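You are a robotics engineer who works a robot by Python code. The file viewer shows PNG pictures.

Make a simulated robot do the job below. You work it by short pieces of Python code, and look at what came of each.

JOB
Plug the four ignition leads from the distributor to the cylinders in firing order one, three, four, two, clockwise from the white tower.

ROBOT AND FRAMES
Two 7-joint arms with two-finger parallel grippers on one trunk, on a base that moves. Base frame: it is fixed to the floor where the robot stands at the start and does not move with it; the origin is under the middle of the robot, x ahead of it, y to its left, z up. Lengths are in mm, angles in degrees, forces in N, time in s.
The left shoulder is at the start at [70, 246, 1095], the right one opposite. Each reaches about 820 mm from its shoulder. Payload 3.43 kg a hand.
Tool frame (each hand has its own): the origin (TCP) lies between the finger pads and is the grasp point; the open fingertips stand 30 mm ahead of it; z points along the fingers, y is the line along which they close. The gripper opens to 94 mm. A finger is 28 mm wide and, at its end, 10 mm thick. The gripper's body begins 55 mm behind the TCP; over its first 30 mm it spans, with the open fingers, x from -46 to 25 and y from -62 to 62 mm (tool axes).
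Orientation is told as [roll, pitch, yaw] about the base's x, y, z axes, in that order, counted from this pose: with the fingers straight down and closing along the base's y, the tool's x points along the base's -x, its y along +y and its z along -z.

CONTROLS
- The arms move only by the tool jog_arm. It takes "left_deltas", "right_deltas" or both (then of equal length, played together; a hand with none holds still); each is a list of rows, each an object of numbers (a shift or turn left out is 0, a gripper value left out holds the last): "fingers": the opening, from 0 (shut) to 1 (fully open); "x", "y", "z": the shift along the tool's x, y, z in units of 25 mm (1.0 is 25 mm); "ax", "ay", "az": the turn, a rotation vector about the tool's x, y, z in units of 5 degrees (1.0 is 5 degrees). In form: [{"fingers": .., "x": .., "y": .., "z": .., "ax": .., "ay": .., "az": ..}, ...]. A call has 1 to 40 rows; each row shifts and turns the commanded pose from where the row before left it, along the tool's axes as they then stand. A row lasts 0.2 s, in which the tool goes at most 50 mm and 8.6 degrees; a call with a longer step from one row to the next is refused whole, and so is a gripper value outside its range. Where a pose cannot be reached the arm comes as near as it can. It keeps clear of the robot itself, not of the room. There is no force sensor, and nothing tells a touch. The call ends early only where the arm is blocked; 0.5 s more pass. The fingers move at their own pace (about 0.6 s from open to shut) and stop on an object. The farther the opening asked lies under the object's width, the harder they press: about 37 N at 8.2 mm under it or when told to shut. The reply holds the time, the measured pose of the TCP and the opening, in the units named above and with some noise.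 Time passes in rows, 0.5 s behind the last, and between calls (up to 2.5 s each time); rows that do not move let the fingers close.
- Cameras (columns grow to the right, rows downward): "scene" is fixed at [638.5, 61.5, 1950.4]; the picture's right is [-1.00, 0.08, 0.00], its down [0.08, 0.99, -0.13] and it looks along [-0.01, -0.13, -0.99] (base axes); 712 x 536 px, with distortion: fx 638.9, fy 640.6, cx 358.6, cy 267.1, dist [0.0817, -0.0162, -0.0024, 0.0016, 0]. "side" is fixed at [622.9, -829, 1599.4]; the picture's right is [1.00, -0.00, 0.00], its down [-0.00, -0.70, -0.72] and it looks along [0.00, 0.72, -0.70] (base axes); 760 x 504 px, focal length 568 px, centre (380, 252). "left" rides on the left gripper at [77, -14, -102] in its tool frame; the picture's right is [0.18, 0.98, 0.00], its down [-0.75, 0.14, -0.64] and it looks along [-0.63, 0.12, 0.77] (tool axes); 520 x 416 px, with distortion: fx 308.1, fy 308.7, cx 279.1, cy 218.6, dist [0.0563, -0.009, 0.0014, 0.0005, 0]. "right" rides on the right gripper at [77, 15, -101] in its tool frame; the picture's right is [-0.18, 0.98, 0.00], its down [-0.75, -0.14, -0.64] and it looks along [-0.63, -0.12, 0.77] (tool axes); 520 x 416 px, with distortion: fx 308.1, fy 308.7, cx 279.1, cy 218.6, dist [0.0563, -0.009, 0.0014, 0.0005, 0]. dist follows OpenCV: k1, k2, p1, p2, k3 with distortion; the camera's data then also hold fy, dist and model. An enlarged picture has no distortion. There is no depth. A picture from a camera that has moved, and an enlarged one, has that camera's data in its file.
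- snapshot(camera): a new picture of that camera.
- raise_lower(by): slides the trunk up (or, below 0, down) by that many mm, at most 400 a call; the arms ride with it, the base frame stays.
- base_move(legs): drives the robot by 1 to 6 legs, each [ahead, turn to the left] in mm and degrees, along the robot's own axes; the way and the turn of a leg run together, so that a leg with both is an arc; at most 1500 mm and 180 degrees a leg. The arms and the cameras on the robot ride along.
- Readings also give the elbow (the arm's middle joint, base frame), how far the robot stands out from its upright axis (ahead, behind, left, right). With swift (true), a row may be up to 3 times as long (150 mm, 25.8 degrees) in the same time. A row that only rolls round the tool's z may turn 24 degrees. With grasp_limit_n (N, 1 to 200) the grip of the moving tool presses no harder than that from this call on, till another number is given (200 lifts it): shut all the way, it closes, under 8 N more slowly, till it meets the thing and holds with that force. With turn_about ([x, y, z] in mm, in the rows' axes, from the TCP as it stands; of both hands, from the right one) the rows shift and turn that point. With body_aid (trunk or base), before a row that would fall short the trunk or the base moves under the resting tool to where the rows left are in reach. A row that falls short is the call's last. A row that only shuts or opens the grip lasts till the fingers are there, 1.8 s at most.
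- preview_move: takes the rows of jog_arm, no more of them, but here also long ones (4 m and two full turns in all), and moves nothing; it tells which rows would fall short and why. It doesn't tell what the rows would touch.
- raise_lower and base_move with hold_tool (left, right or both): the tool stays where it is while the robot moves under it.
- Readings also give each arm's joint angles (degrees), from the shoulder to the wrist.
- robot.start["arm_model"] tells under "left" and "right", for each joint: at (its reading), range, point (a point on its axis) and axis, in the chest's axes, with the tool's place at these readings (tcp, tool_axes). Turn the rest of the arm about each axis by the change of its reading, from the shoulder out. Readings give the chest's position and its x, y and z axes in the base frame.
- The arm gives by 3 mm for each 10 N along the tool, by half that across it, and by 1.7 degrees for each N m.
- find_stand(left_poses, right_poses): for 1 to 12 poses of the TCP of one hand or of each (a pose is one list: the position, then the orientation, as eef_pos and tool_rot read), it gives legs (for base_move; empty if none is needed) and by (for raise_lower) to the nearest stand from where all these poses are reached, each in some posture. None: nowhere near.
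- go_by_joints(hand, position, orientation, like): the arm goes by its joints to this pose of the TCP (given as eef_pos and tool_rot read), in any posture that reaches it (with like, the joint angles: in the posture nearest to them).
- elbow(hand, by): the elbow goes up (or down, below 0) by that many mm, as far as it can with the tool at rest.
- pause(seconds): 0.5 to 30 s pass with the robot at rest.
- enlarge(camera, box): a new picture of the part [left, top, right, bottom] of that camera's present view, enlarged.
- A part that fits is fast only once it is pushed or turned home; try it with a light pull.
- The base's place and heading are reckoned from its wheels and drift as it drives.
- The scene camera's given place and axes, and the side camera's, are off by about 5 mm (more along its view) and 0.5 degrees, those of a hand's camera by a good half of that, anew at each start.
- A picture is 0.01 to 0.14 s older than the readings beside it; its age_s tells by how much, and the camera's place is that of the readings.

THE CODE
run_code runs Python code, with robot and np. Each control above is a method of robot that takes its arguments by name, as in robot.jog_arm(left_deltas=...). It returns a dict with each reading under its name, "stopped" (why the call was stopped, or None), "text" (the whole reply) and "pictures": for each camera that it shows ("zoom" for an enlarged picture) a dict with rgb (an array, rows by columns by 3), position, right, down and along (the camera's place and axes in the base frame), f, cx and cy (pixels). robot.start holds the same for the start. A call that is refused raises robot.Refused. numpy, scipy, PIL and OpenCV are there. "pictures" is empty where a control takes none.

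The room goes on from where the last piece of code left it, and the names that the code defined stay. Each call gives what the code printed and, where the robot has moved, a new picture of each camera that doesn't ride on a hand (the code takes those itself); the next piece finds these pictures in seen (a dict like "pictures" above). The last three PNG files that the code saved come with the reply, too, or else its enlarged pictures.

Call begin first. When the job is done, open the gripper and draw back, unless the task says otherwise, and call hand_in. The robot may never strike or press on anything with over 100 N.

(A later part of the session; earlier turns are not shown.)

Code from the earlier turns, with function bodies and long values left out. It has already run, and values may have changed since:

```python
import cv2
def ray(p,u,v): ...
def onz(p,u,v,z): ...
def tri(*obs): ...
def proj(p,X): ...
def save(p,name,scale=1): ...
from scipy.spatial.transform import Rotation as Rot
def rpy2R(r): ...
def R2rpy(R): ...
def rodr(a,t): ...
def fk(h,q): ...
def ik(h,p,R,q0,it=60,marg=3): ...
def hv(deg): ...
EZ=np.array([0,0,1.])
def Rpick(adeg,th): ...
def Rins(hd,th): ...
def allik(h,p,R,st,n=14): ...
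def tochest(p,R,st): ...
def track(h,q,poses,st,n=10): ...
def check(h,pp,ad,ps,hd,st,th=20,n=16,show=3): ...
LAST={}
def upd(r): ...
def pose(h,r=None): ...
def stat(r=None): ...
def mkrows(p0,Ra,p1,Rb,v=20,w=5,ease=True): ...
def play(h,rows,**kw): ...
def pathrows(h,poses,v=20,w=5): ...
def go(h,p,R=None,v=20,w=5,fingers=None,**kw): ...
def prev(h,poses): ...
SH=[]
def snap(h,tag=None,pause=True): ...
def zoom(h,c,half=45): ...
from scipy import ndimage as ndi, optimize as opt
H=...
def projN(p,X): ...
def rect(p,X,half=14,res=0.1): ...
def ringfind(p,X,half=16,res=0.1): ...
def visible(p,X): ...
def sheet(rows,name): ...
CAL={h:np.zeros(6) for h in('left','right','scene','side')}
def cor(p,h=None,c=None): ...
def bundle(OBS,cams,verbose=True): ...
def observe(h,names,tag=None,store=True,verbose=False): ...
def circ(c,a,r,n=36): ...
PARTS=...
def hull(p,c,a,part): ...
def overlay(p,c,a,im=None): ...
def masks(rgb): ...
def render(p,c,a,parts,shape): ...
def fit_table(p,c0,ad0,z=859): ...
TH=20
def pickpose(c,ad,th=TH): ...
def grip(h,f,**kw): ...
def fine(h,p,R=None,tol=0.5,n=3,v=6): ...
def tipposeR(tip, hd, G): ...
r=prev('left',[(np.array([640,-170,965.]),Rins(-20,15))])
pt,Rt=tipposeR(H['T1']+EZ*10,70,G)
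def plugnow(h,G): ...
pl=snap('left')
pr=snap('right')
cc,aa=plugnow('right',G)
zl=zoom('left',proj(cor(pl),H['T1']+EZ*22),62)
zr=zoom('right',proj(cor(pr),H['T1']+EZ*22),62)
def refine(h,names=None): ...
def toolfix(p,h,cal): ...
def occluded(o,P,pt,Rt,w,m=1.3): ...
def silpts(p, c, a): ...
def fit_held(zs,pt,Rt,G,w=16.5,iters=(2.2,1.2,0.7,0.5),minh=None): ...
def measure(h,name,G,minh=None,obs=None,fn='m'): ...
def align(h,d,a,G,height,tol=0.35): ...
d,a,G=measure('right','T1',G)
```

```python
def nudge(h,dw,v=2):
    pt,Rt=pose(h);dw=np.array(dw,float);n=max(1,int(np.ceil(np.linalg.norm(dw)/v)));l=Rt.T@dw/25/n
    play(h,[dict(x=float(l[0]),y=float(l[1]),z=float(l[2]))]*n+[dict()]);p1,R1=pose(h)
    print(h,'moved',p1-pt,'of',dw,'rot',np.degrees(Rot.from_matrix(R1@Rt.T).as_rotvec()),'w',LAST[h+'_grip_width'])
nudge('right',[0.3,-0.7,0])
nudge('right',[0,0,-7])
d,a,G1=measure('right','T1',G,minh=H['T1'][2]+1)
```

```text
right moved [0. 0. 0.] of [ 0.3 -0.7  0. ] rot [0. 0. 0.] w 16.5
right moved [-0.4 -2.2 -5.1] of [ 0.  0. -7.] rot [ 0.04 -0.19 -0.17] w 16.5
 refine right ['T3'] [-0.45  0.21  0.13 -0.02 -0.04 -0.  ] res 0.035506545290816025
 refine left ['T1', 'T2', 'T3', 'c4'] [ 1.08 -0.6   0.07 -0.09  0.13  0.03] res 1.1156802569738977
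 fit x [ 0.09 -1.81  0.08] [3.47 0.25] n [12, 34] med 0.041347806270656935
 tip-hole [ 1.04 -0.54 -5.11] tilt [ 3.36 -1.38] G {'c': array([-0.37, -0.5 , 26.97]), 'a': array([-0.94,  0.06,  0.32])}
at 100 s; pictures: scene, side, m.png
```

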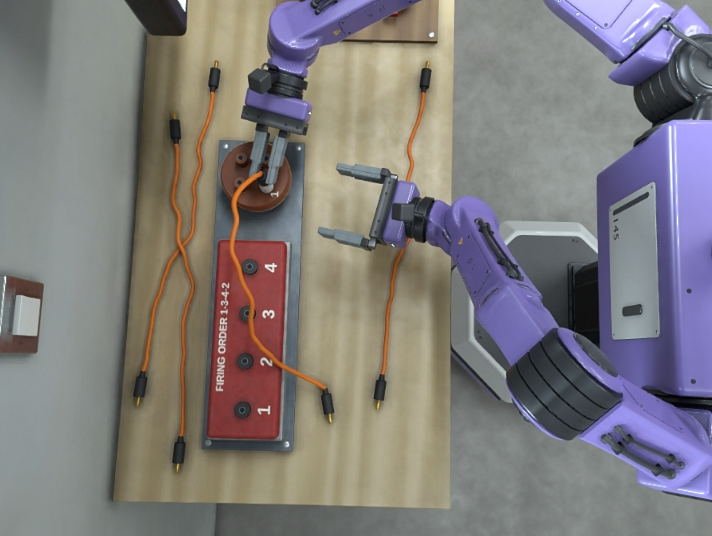

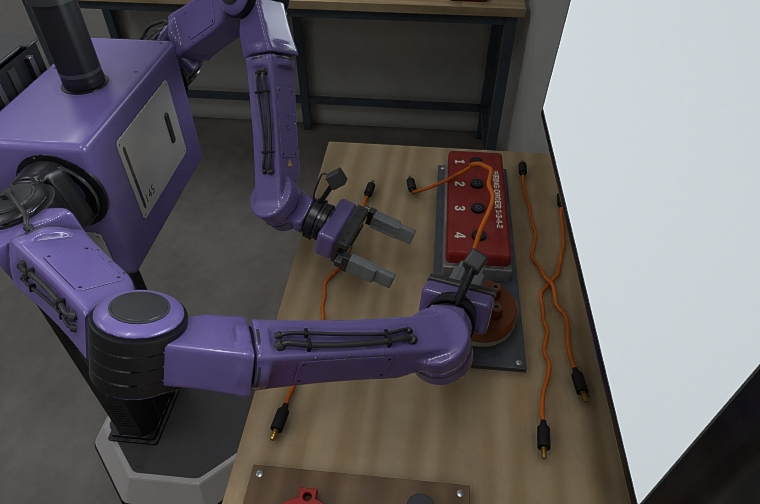

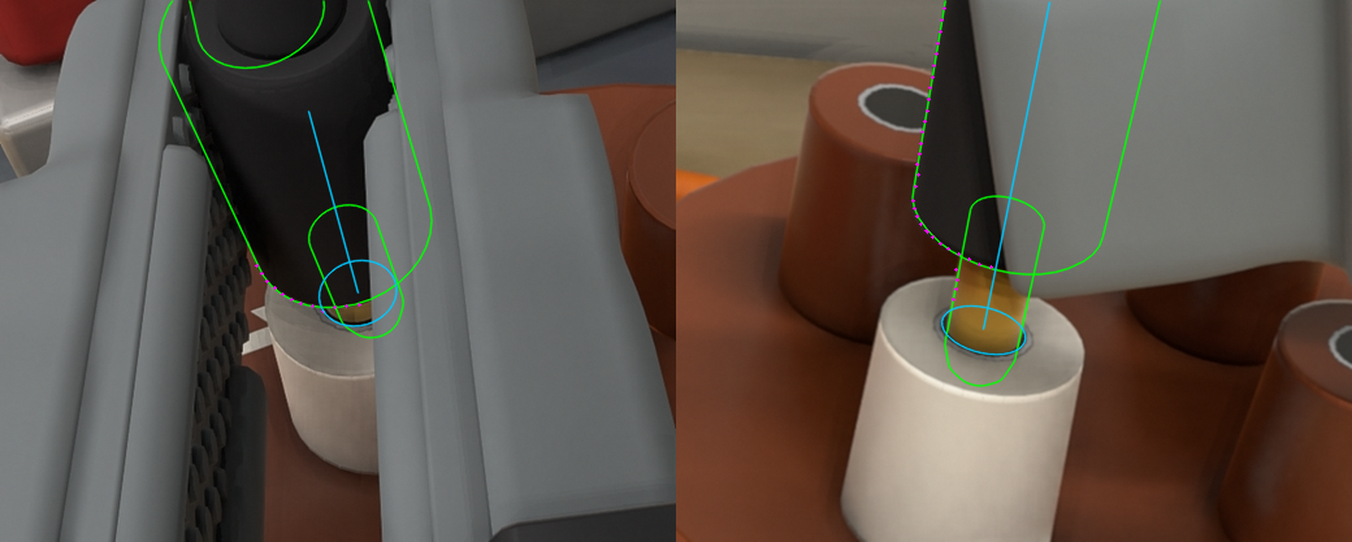

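```python
def look(o,X,half=45):
    p=snap(o);return zoom(o,proj(cor(p),X),half)
ims=[]
nudge('right',[0.2,0.6,-5]);ims.append(look('left',H['T1']+EZ*8)['rgb'])
nudge('right',[0,0,-4]);ims.append(look('left',H['T1']+EZ*8)['rgb'])
nudge('right',[0,0,-3]);ims.append(look('left',H['T1']+EZ*8)['rgb'])
save(np.hstack(ims),'a');print(pose('right')[0])
```

```text
right moved [-0.4  1.4 -5.1] of [ 0.2  0.6 -5. ] rot [ 0.03  0.09 -0.02] w 16.5
right moved [-0.6 -0.7 -1.7] of [ 0.  0. -4.] rot [ 0.17 -0.13  0.01] w 16.5
right moved [1.6 0.5 0. ] of [ 0.  0. -3.] rot [ 0.17 -0.13  0.01] w 16.5
[ 760.6 -242.5  968.2]
at 103 s; pictures: scene, side, a.png
```

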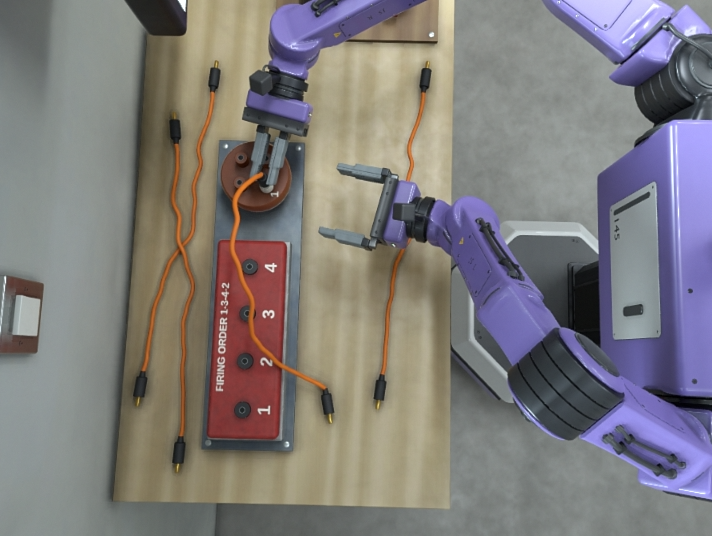

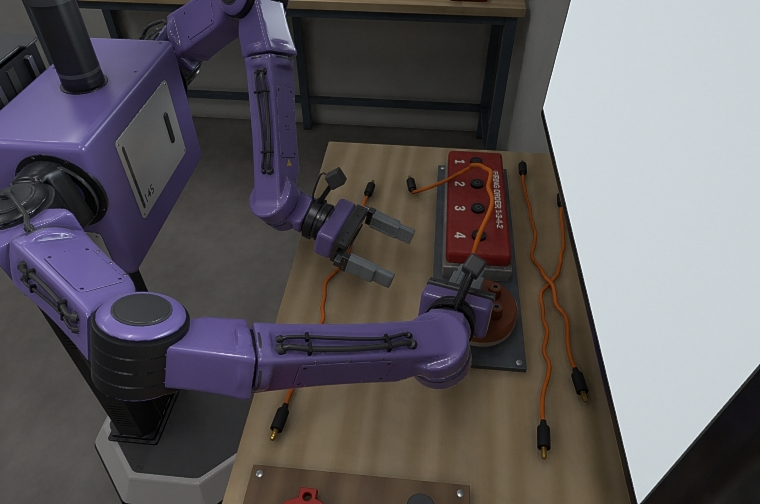

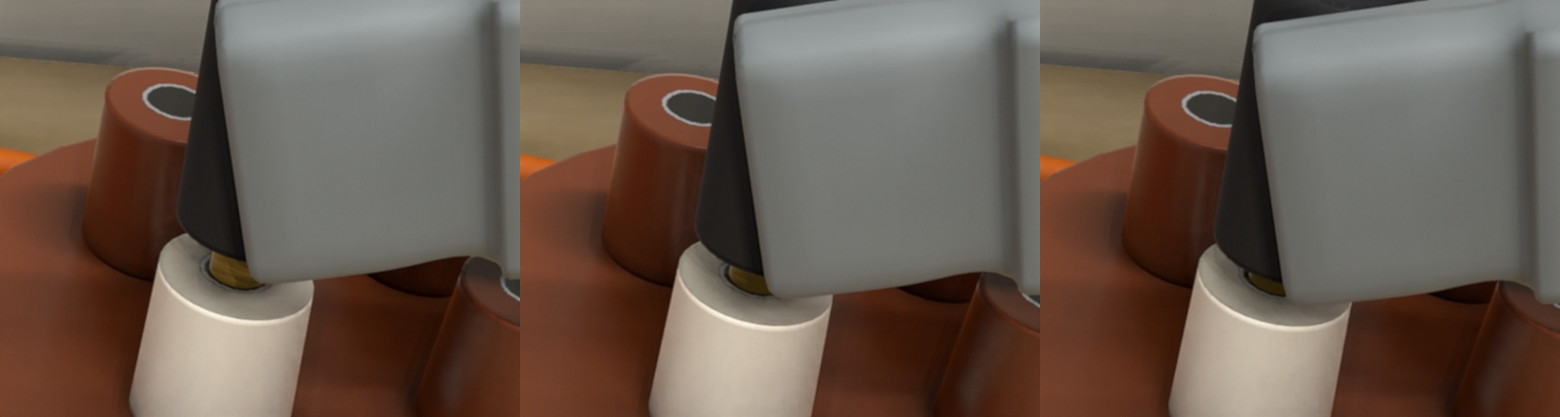

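```python
def fkdiff(h):
    t,Rt,_,_=fk(h,LAST[h+'_joint angles']);Rc=np.array(LAST['chest axes']).T;return np.array(LAST['chest position'])+Rc@t-pose(h)[0]
print(fkdiff('right'),LAST['chest position'],LAST['right_tool_rot'])
ims=[ims[-1]]
nudge('right',[0,0,-3]);ims.append(look('left',H['T1']+EZ*8)['rgb'])
print(fkdiff('right'),LAST['chest position'],LAST['right_tool_rot'],pose('right')[0]);print(LAST['text'][:300])
ims.append(look('right',H['T1']+EZ*18,62)['rgb'][:417])
hh=min(i.shape[0] for i in ims);save(np.hstack([i[:hh] for i in ims]),'a')
```

```text
[-2.36  0.79 -0.14] [125.0, -12.8, 1099.6] [0.7, 71.3, -109.5]
right moved [-1.7 -0.4 -0.2] of [ 0.  0. -3.] rot [ 0.13 -0.25 -0.17] w 16.5
[ 1.18  0.41 -1.74] [126.9, -13.5, 1100.2] [1.2, 71.5, -109.2] [ 758.9 -242.9  967.9]
time_s: 104.6
left_eef_pos: [636.8, -171.0, 964.8]
left_tool_rot: [-1.2, 75.0, 158.9]
left_grip_width: 93.9
left_joint angles: [131.9, -14.3, 46.0, 107.3, 14.6, 75.2, 120.9]
left_elbow: [432.0, 106.3, 1268.4]
right_eef_pos: [758.9, -242.9, 967.9]
right_tool_rot: [1.2, 71.5, -109.2]
right_grip_width:
at 105 s; pictures: scene, side, a.png
```

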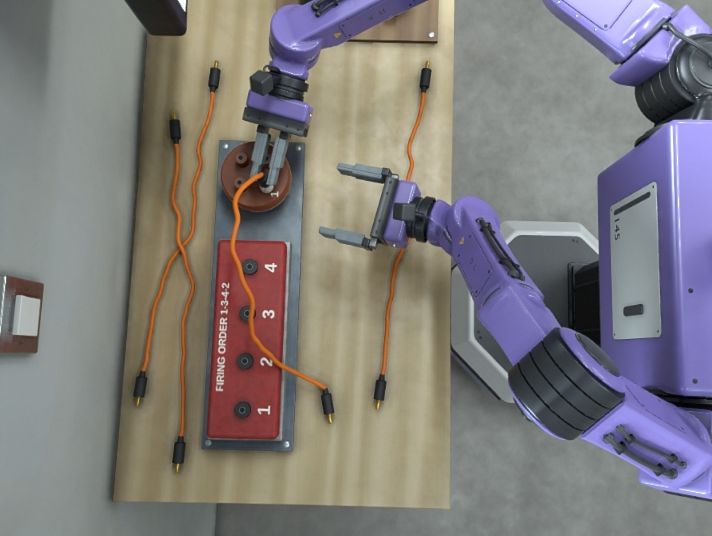

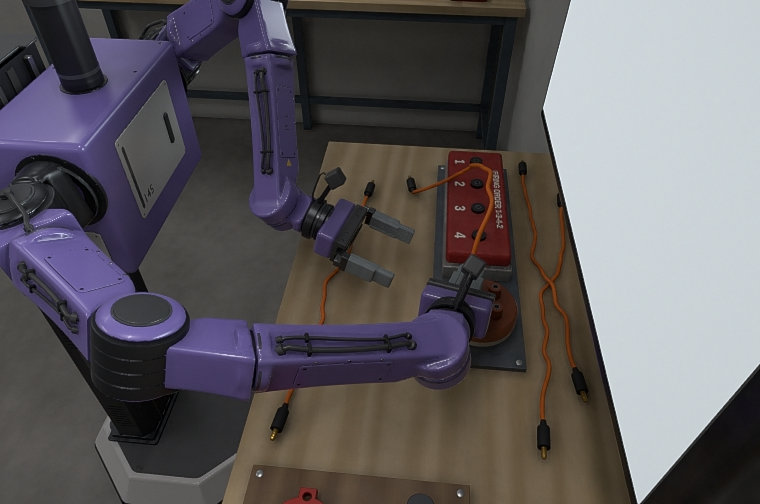

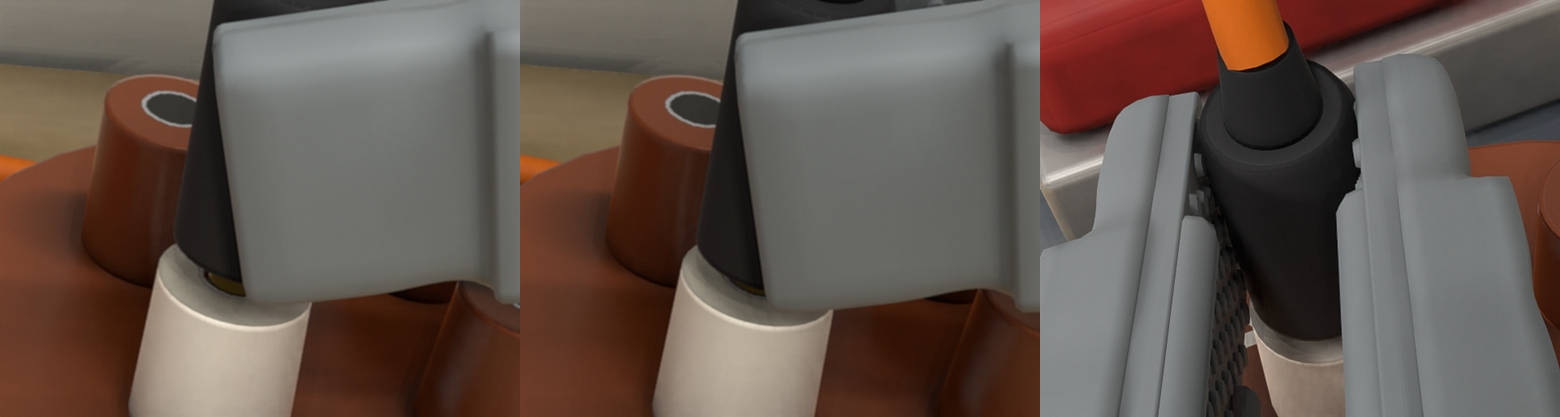

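```python
ims=[]
for i in range(2):
    nudge('right',[0,0,-3]);ims.append(look('left',H['T1']+EZ*8)['rgb'])
    print(fkdiff('right'),LAST['chest position'],LAST['right_tool_rot'],pose('right')[0])
ims.append(look('right',H['T1']+EZ*18,62)['rgb'][:417])
hh=min(i.shape[0] for i in ims);save(np.hstack([i[:hh] for i in ims]),'a')
```

```text
right moved [ 0.3 -0.2 -4.7] of [ 0.  0. -3.] rot [-0.16  0.16  0.18] w 16.5
[1.29 0.45 0.29] [127.1, -13.5, 1100.2] [1.0, 71.3, -109.3] [ 759.2 -243.1  963.2]
right moved [ 0.   0.  -0.1] of [ 0.  0. -3.] rot [ 0.18 -0.1   0.01] w 16.5
[1.29 0.86 0.64] [126.3, -13.9, 1100.8] [1.0, 71.5, -109.3] [ 759.2 -243.2  963.1]
at 108 s; pictures: scene, side, a.png
```

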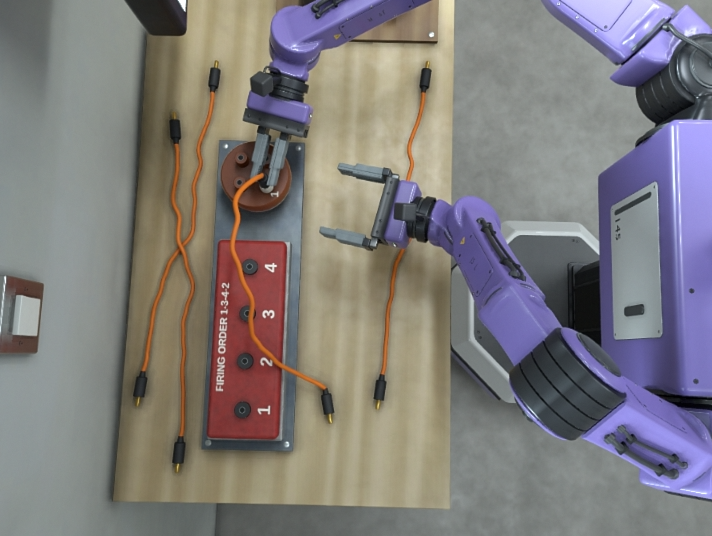

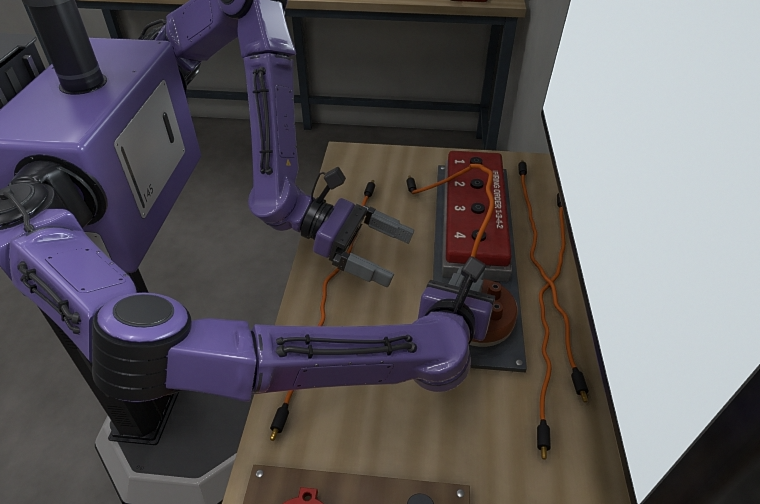

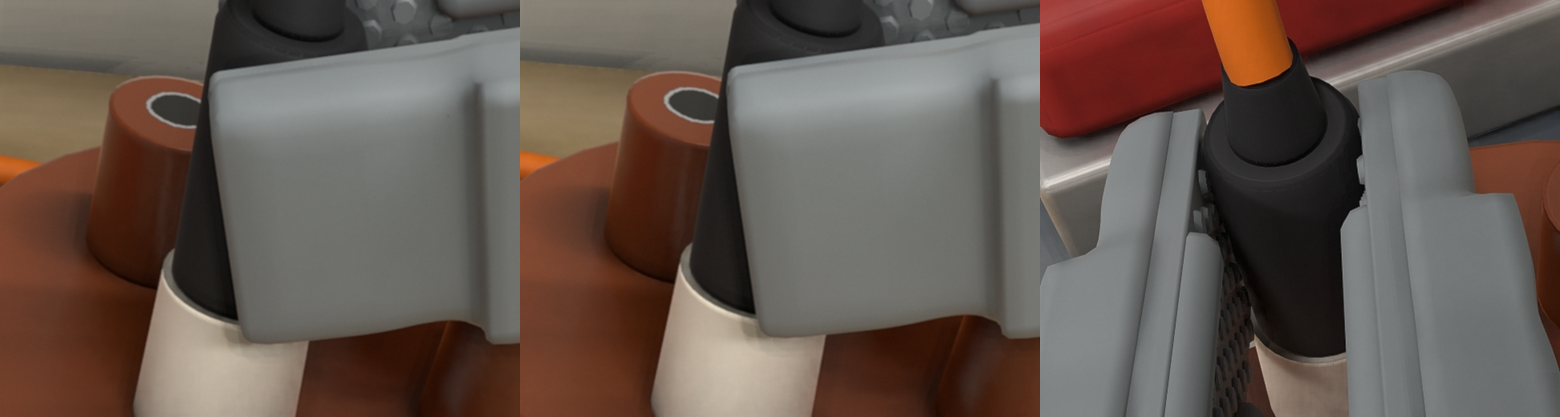

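```python
ims=[]
nudge('right',[0,0,10]);ims.append(look('left',H['T1']+EZ*8)['rgb']);print(LAST['chest position'],LAST['right_tool_rot'],pose('right')[0])
nudge('right',[0,0,3.5]);ims.append(look('left',H['T1']+EZ*8)['rgb']);print(LAST['chest position'],LAST['right_tool_rot'],pose('right')[0])
save(np.hstack(ims),'a')
```

```text
right moved [0.2 0.4 0.3] of [ 0.  0. 10.] rot [-0.7   0.42  0.07] w 16.5
[127.4, -14.4, 1100.4] [0.5, 70.7, -110.0] [ 759.4 -242.7  963.4]
right moved [0.2 0.1 0.1] of [0.  0.  3.5] rot [-0.14  0.19  0.18] w 16.5
[128.9, -13.8, 1099.8] [0.1, 70.4, -110.2] [ 759.6 -242.6  963.5]
at 111 s; pictures: scene, side, a.png
```

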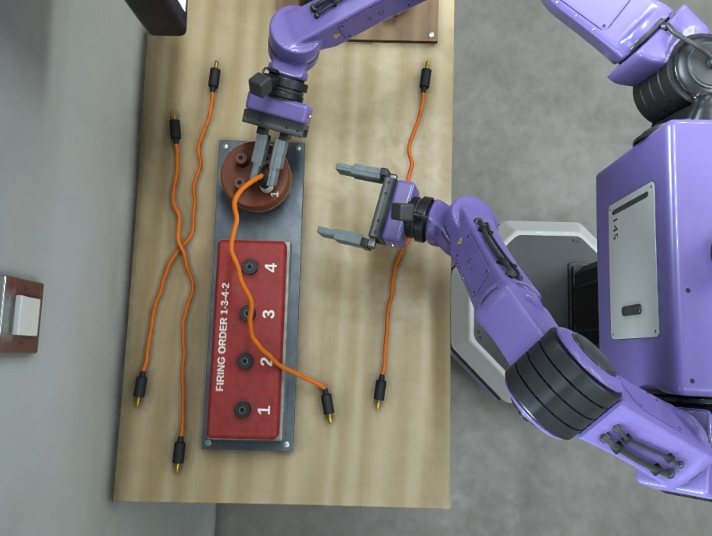

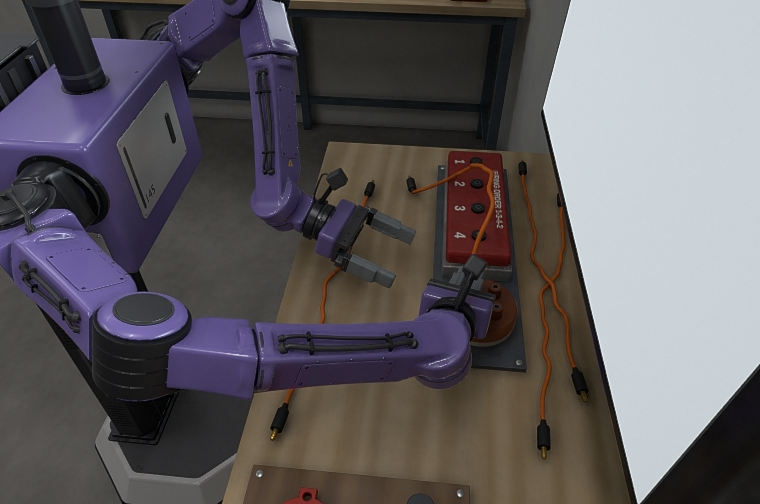

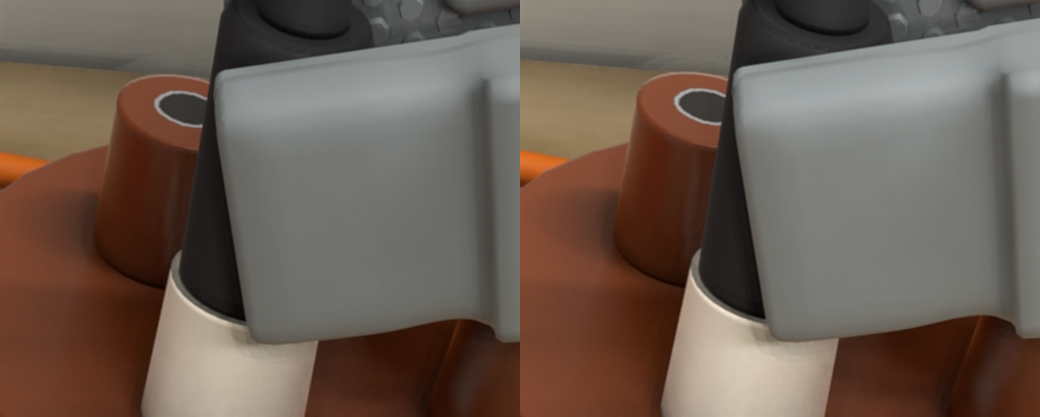

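```python
nudge('right',[0,0,-3])
grip('right',0.32)
pt,Rt=pose('right');go('right',pt-Rt[:,2]*70+EZ*10,Rt,v=8)
z=look('left',H['T1']+EZ*20,70);save(z,'a');save(snap('right'),'r',1.5);save(SH[-2],'l',1.5)
```

```text
right moved [ 0.  -0.1  0. ] of [ 0.  0. -3.] rot [ 0.11 -0.    0.09] w 16.5
right width 30.4 [ 760.1 -241.8  963.3]
right at [ 738.  -302.8  997.4] err [0.7  0.96 0.85] rot err 0.1 w 30.4 q [104.  51.  61.  70.  19. -68. 104.]
at 117 s; pictures: scene, side, a.png, r.png, l.png
```

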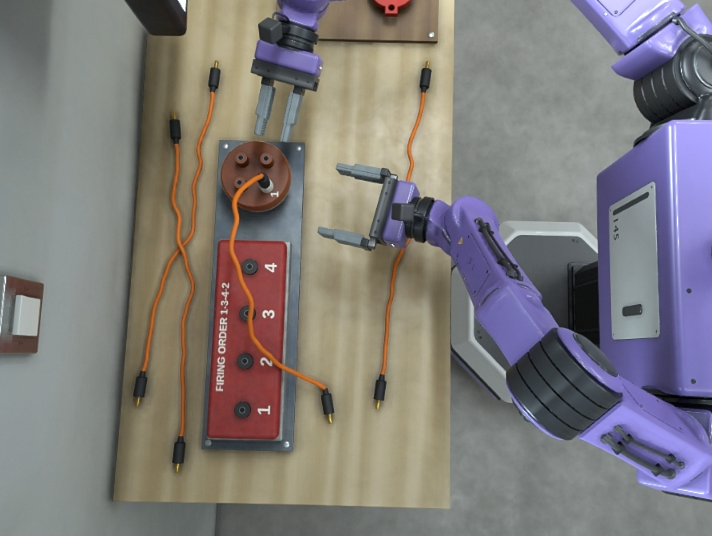

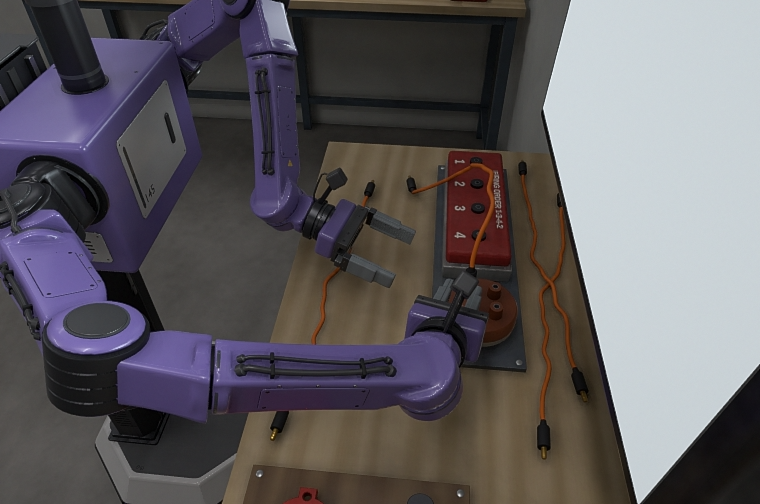

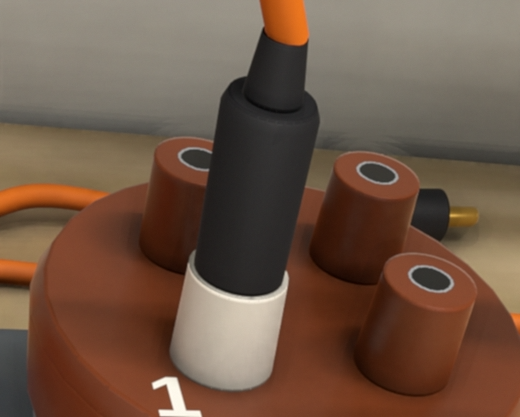

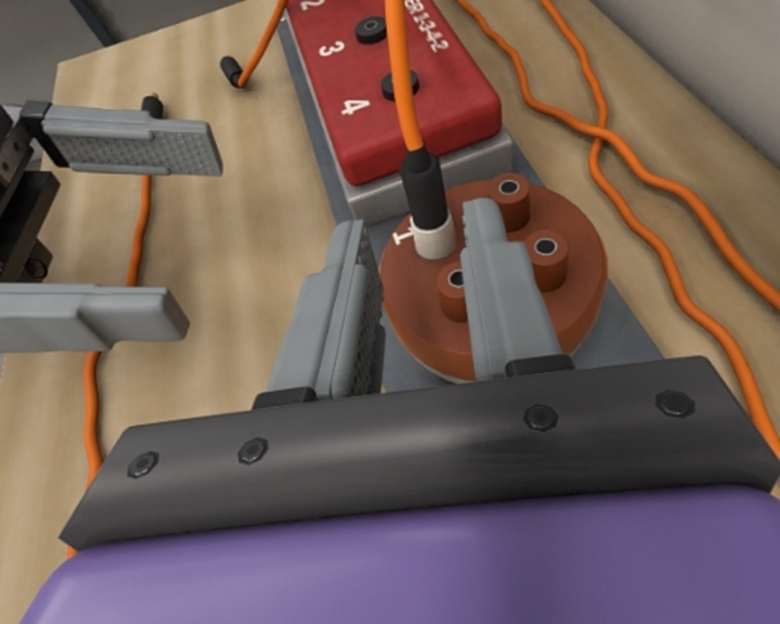

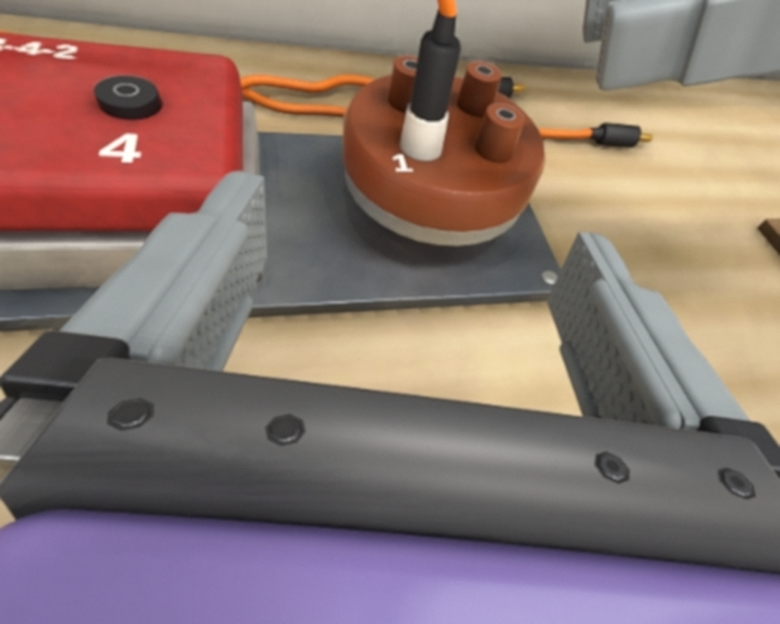

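```python
def armpts(h,q=None):
    t,Rt,ps,axs=fk(h,LAST[h+'_joint angles'] if q is None else q);Rc=np.array(LAST['chest axes']).T;o=np.array(LAST['chest position'])
    return Rc@t+o,Rc@Rt,ps@Rc.T+o,axs@Rc.T
def drawarm(z,h):
    t,Rt,ps,axs=armpts(h);im=z['rgb'].copy();W=ps[5]
    P=lambda X:tuple(proj(z,X).round().astype(int).tolist())
    cv2.line(im,P(ps[3]),P(W),(255,255,0),1);cv2.line(im,P(W),P(t),(255,255,0),1);cv2.line(im,P(W),P(W+axs[5]*60*(1 if axs[5]@Rt[:,2]<0 else -1)),(255,0,0),2)
    k=z['f']/((W-z['position'])@z['along'])
    for r in(40,60,80): cv2.circle(im,P(W),int(r*k),(0,255,0),1)
    return im
ims=[]
for cam,h in(('side','right'),('scene','left'),('side','left')):
    W=armpts(h)[2][5];z=cor(zoom(cam,proj(seen[cam],W),95));ims.append(drawarm(z,h)[:500])
save(np.hstack(ims[:2]),'a');save(ims[2],'b')
Sc=cor(seen['scene'],'scene');Sd=cor(seen['side'],'side')
def orange(rgb):
    hsv=cv2.cvtColor(rgb,cv2.COLOR_RGB2HSV);return (hsv[...,0]>=8)&(hsv[...,0]<=16)&(hsv[...,1]>170)&(hsv[...,2]>120)
m=orange(Sd['rgb'])
for uv in[(247,180),(234,205),(233,245),(245,275),(253,305),(257,338),(275,360),(310,378)]:
    zs=np.arange(850,1200,2.);P=np.array([onz(Sc,*uv,z) for z in zs]);U=projN(Sd,P).round().astype(int)
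    print(uv,[P[i].round().tolist() for i in range(len(zs)) if m[U[i,1],U[i,0]]][::3])
```

```text
(247, 180) [[781.0, -199.0, 1038.0], [780.0, -197.0, 1044.0]]
(234, 205) [[799.0, -159.0, 1054.0], [797.0, -156.0, 1066.0], [792.0, -149.0, 1096.0], [791.0, -147.0, 1102.0]]
(233, 245) [[812.0, -109.0, 1012.0], [810.0, -108.0, 1018.0], [809.0, -107.0, 1024.0], [804.0, -101.0, 1054.0], [803.0, -100.0, 1060.0], [802.0, -99.0, 1066.0], [801.0, -98.0, 1072.0]]
(245, 275) [[811.0, -74.0, 928.0], [810.0, -74.0, 934.0]]
(253, 305) [[813.0, -32.0, 850.0]]
(257, 338) []
(275, 360) []
(310, 378) []
at 117 s; pictures: a.png, b.png
```

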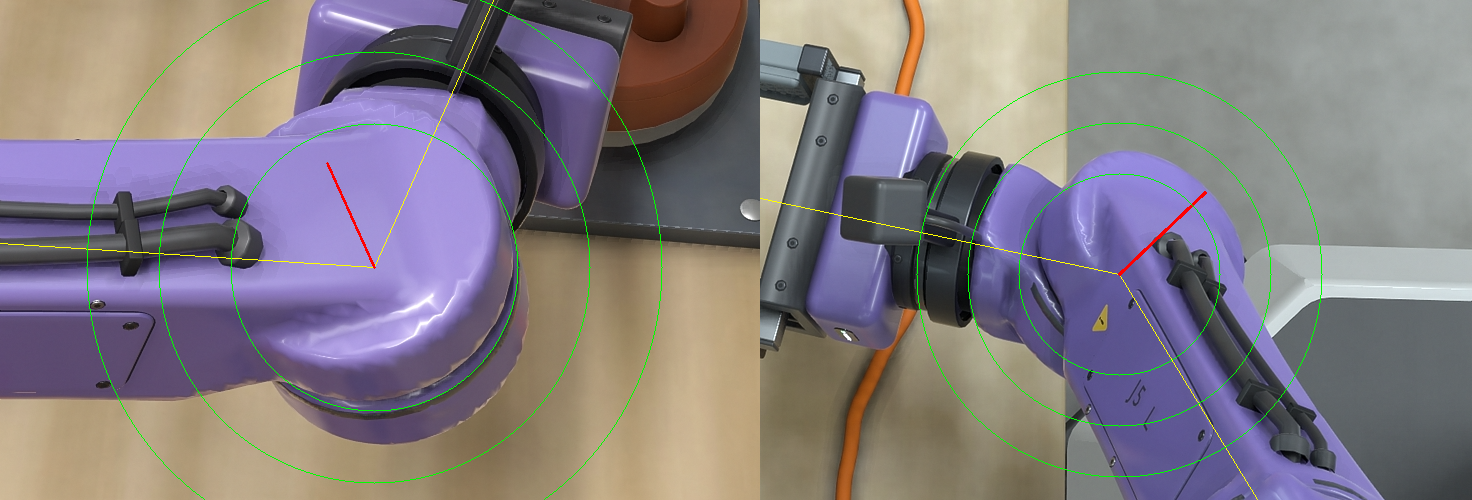

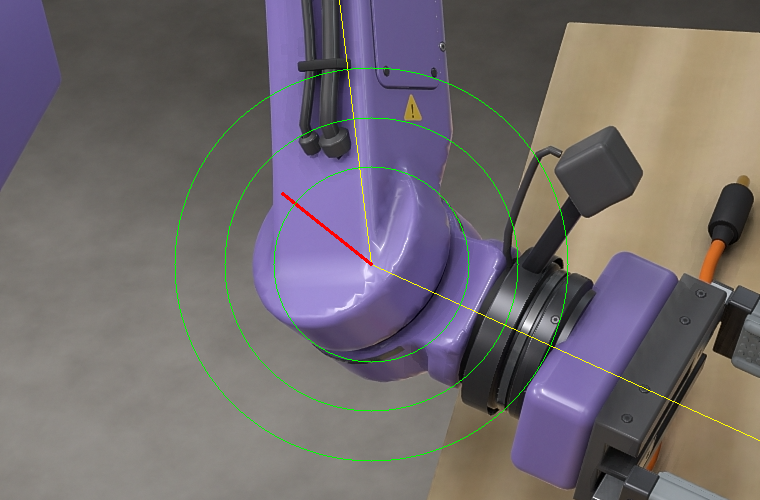

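```python
def find_scene(c0,ad0,fn=None):
    z=cor(zoom('scene',proj(Sc,[c0[0],c0[1],859]),60));z=dict(z);rgb=z['rgb'].copy()
    m=np.zeros(rgb.shape[:2],np.uint8);c=proj(z,[c0[0],c0[1],859]);k=z['f']/1100
    cv2.circle(m,tuple(c.round().astype(int).tolist()),int(36*k),255,-1);z2=dict(z);z2['rgb']=np.where(m[...,None]>0,rgb,200).astype(np.uint8)
    c,ad,e=fit_table(z2,c0,ad0)
    if fn: save(overlay(z,c,hv(ad)),fn)
    print('plug',c,round(ad,1),'e',round(e,2));return c,ad
cB,adB=find_scene(onz(Sc,327.5,403,859),98,'a')
ppL,RpL=pickpose(cB,adB)
mid=(np.array([620,60,1080.]),Rins(-50,45))
prev('left',[(pose('left')[0]+np.array([-20,40,70]),None),mid,(ppL+EZ*120+np.array([-40,60,0]),RpL),(ppL+EZ*40,RpL),(ppL,RpL),(ppL+np.array([-25,65,5]),RpL)])
```

```text
plug [696.62 143.05 859.  ] 96.0 e 0.06
every row is in reach
at 117 s; pictures: scene, side, a.png
```

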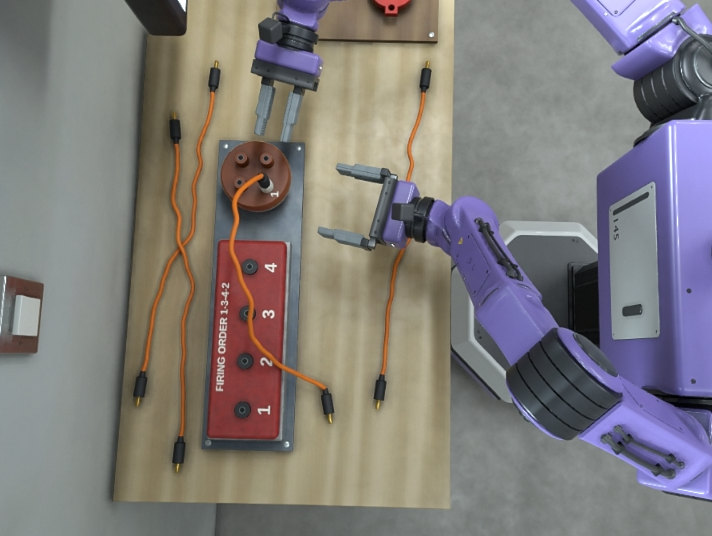

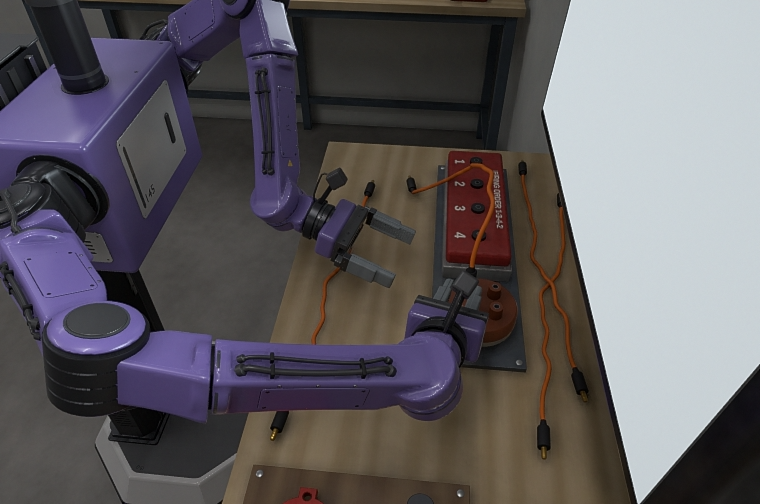

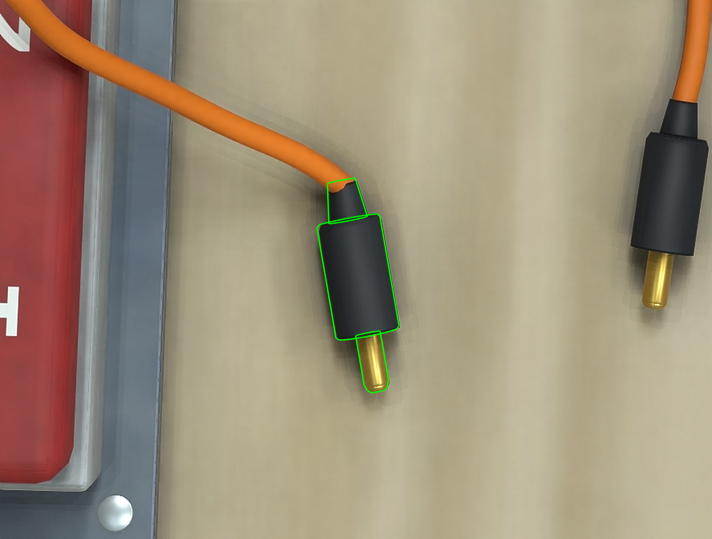

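```python
def gopath(h,poses,v=20,w=5,fingers=None):
    rows=pathrows(h,poses,v,w)
    if fingers is not None: rows[0]['fingers']=fingers
    r=play(h,rows);p,R=poses[-1];p1,R1=pose(h)
    print(h,'at',p1,'err',p1-p,'rot',None if R is None else round(np.degrees(Rot.from_matrix(R1@R.T).magnitude()),2),'w',r[h+'_grip_width'],'q',np.round(r[h+'_joint angles']),'elb',np.round(r[h+'_elbow']))
    return r
def find_hand(h,c0,ad0,fn=None):
    p=snap(h);z=cor(zoom(h,proj(cor(p),c0),90));rgb=z['rgb']
    pt,Rt=pose(h);w=LAST[h+'_grip_width']
    m=np.zeros(rgb.shape[:2],np.uint8);k=z['f']/np.linalg.norm(c0-z['position'])
    for part in('body','rel'): cv2.fillConvexPoly(m,hull(z,np.array(c0),hv(ad0),part).astype(np.int32),255)
    m=ndi.distance_transform_edt(m==0)<6*k
    z2=dict(z);z2['rgb']=np.where(m[...,None],rgb,200).astype(np.uint8)
    c,ad,e=fit_table(z2,c0,ad0)
    if fn: save(overlay(z,c,hv(ad)),fn)
    print('plug(hand)',c,round(ad,1),'e',round(e,2));return c,ad
gopath('left',[(pose('left')[0]+np.array([-20,40,70]),None),mid,(ppL+EZ*120+np.array([-40,60,0]),RpL),(ppL+EZ*35+np.array([-10,10,0]),RpL)],fingers=0.42)
cB2,adB2=find_hand('left',cB,adB,'a');save(SH[-1],'l',1.5)
```

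```text
left at [685.7 143.4 919.7] err [-1.99  0.56  0.51] rot 0.32 w 39.9 q [130.  16.  32.  88. 100.  87. -61.] elb [ 461.  262. 1261.]
plug(hand) [697.84 143.6  859.  ] 95.7 e 0.11
at 126 s; pictures: scene, side, a.png, l.png
```

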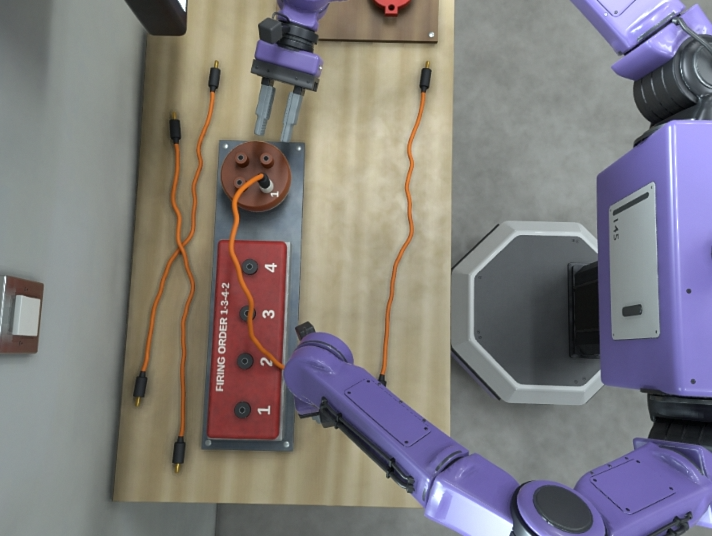

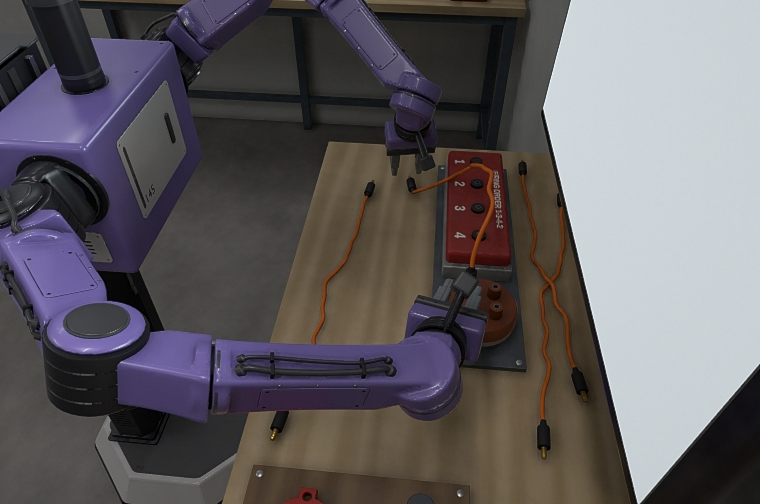

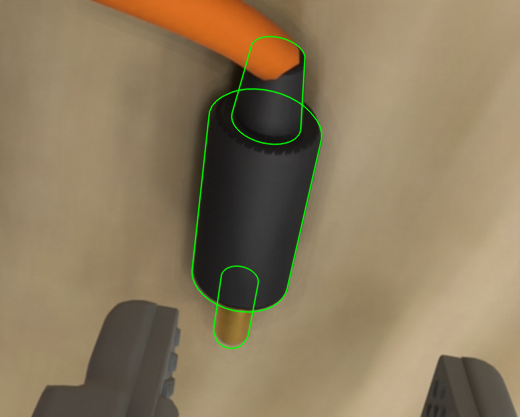

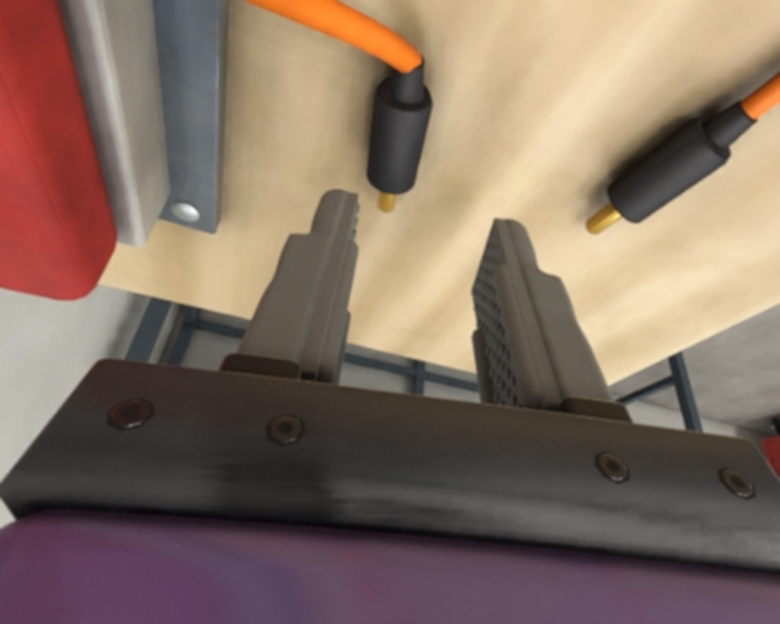

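```python
def pick(h,c,ad,th=None):
    pp,Rp=pickpose(c,ad,th or TH)
    go(h,pp+EZ*20,Rp,v=8);go(h,pp+EZ*3,Rp,v=6);fine(h,pp,Rp,tol=0.8,n=2)
    grip(h,0);snap(h);pg,Rg=pose(h)
    G={'c':Rg.T@(c-pg),'a':Rg.T@hv(ad)};G['c'][1]=0;G['a'][1]=0;G['a']/=np.linalg.norm(G['a']);print(G);return G,pp,Rp
GB,ppL,RpL=pick('left',cB2,adB2)
p1,R1=pickpose(cB2+np.array([-25,66,0]),100)
gopath('left',[(ppL+EZ*8,RpL),(p1+EZ*8,R1)],v=8)
save(snap('left'),'l',1.5)
```

```text
left at [699.5 133.1 905. ] err [ 0.63 -0.29  0.81] rot err 0.1 w 39.9 q [126.  14.  32.  83. 100.  86. -62.]
left at [699.5 133.7 884.5] err [ 0.63  0.31 -2.69] rot err 0.41 w 39.9 q [123.  13.  32.  83.  99.  85. -60.]
left fine [698.4 135.2 885.2] err [-0.47  1.81  1.01] rot 0.23
left width 15.4 [697.8 134.9 885.4]
{'c': array([ 0.8 ,  0.  , 27.77]), 'a': array([-0.94,  0.  ,  0.34])}
left at [674.2 198.3 892.4] err [-0.43 -1.2   0.21] rot 0.26 w 15.4 q [130.  22.  27.  94.  98.  82. -57.] elb [ 457.  296. 1257.]
at 134 s; pictures: scene, side, l.png
```

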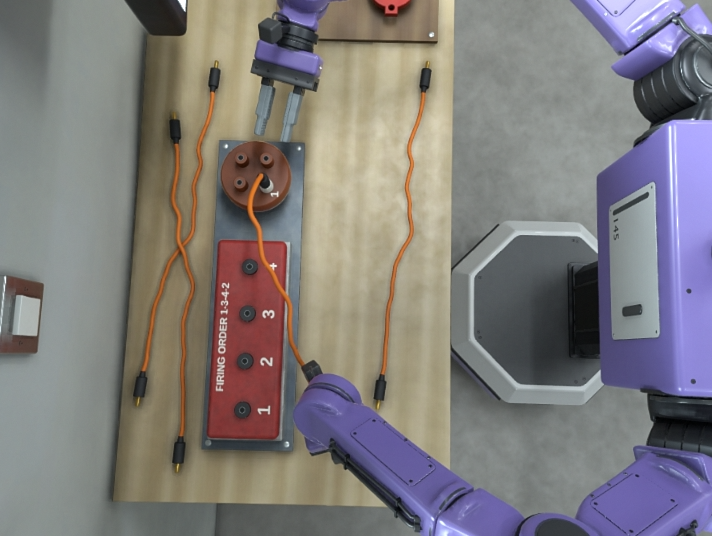

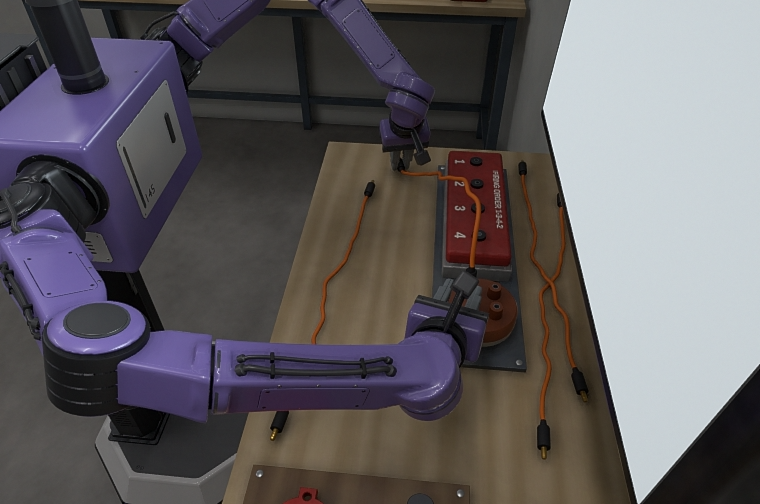

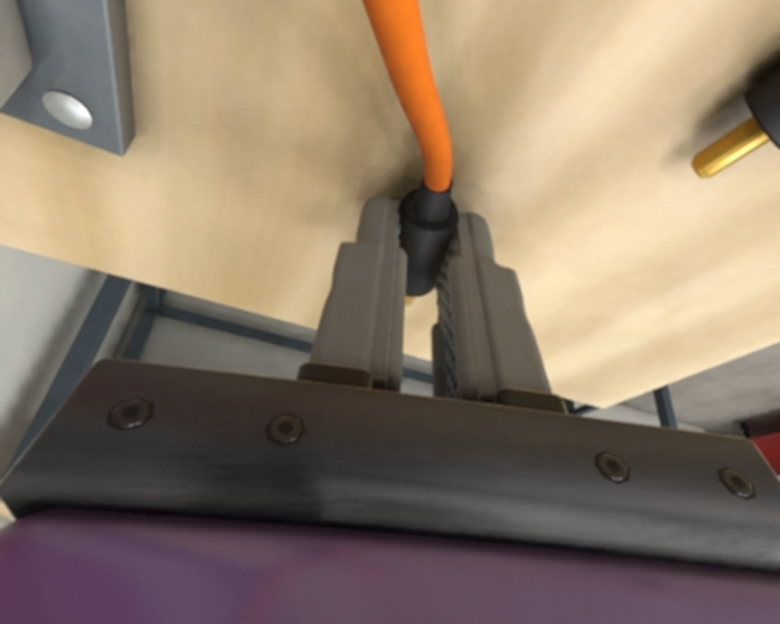

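```python
p1,R1=pickpose(np.array([645,225,859.]),103)
gopath('left',[(p1+EZ*8,R1),(p1+EZ*1.5,R1)],v=6)
grip('left',0.42)
gopath('left',[(p1+EZ*60+np.array([0,10,0]),R1),(p1+EZ*150+np.array([-20,30,0]),R1)],v=12)
save(snap('left'),'l',1.5);stat()
```

```text
left at [647.9 214.3 884.5] err [ 0.59 -0.7  -1.19] rot 0.36 w 15.4 q [133.  26.  25. 100.  97.  80. -52.] elb [ 448.  311. 1260.]
left width 39.2 [648.1 214.1 884.3]
left at [ 626.2  246.9 1033.5] err [-1.11  1.9  -0.69] rot 0.36 w 39.2 q [156.  29.  21. 103.  99.  98. -70.] elb [ 370.  342. 1322.]
left [626.3, 246.9, 1033.7] [0.3, -19.9, 102.9] 39.2 [156.0, 29.2, 21.0, 103.3, 98.9, 97.9, -70.0] [367.8, 342.3, 1326.6]
right [738.0, -302.8, 997.6] [0.0, 70.6, -110.2] 30.4 [103.5, 50.8, 61.0, 70.0, 19.1, -68.2, 103.8] [347.4, -494.3, 1134.2]
base [124.5, -15.2, -6.1] chest [127.7, -13.0, 1100.4] stopped None t 141.4
at 141 s; pictures: scene, side, l.png
```

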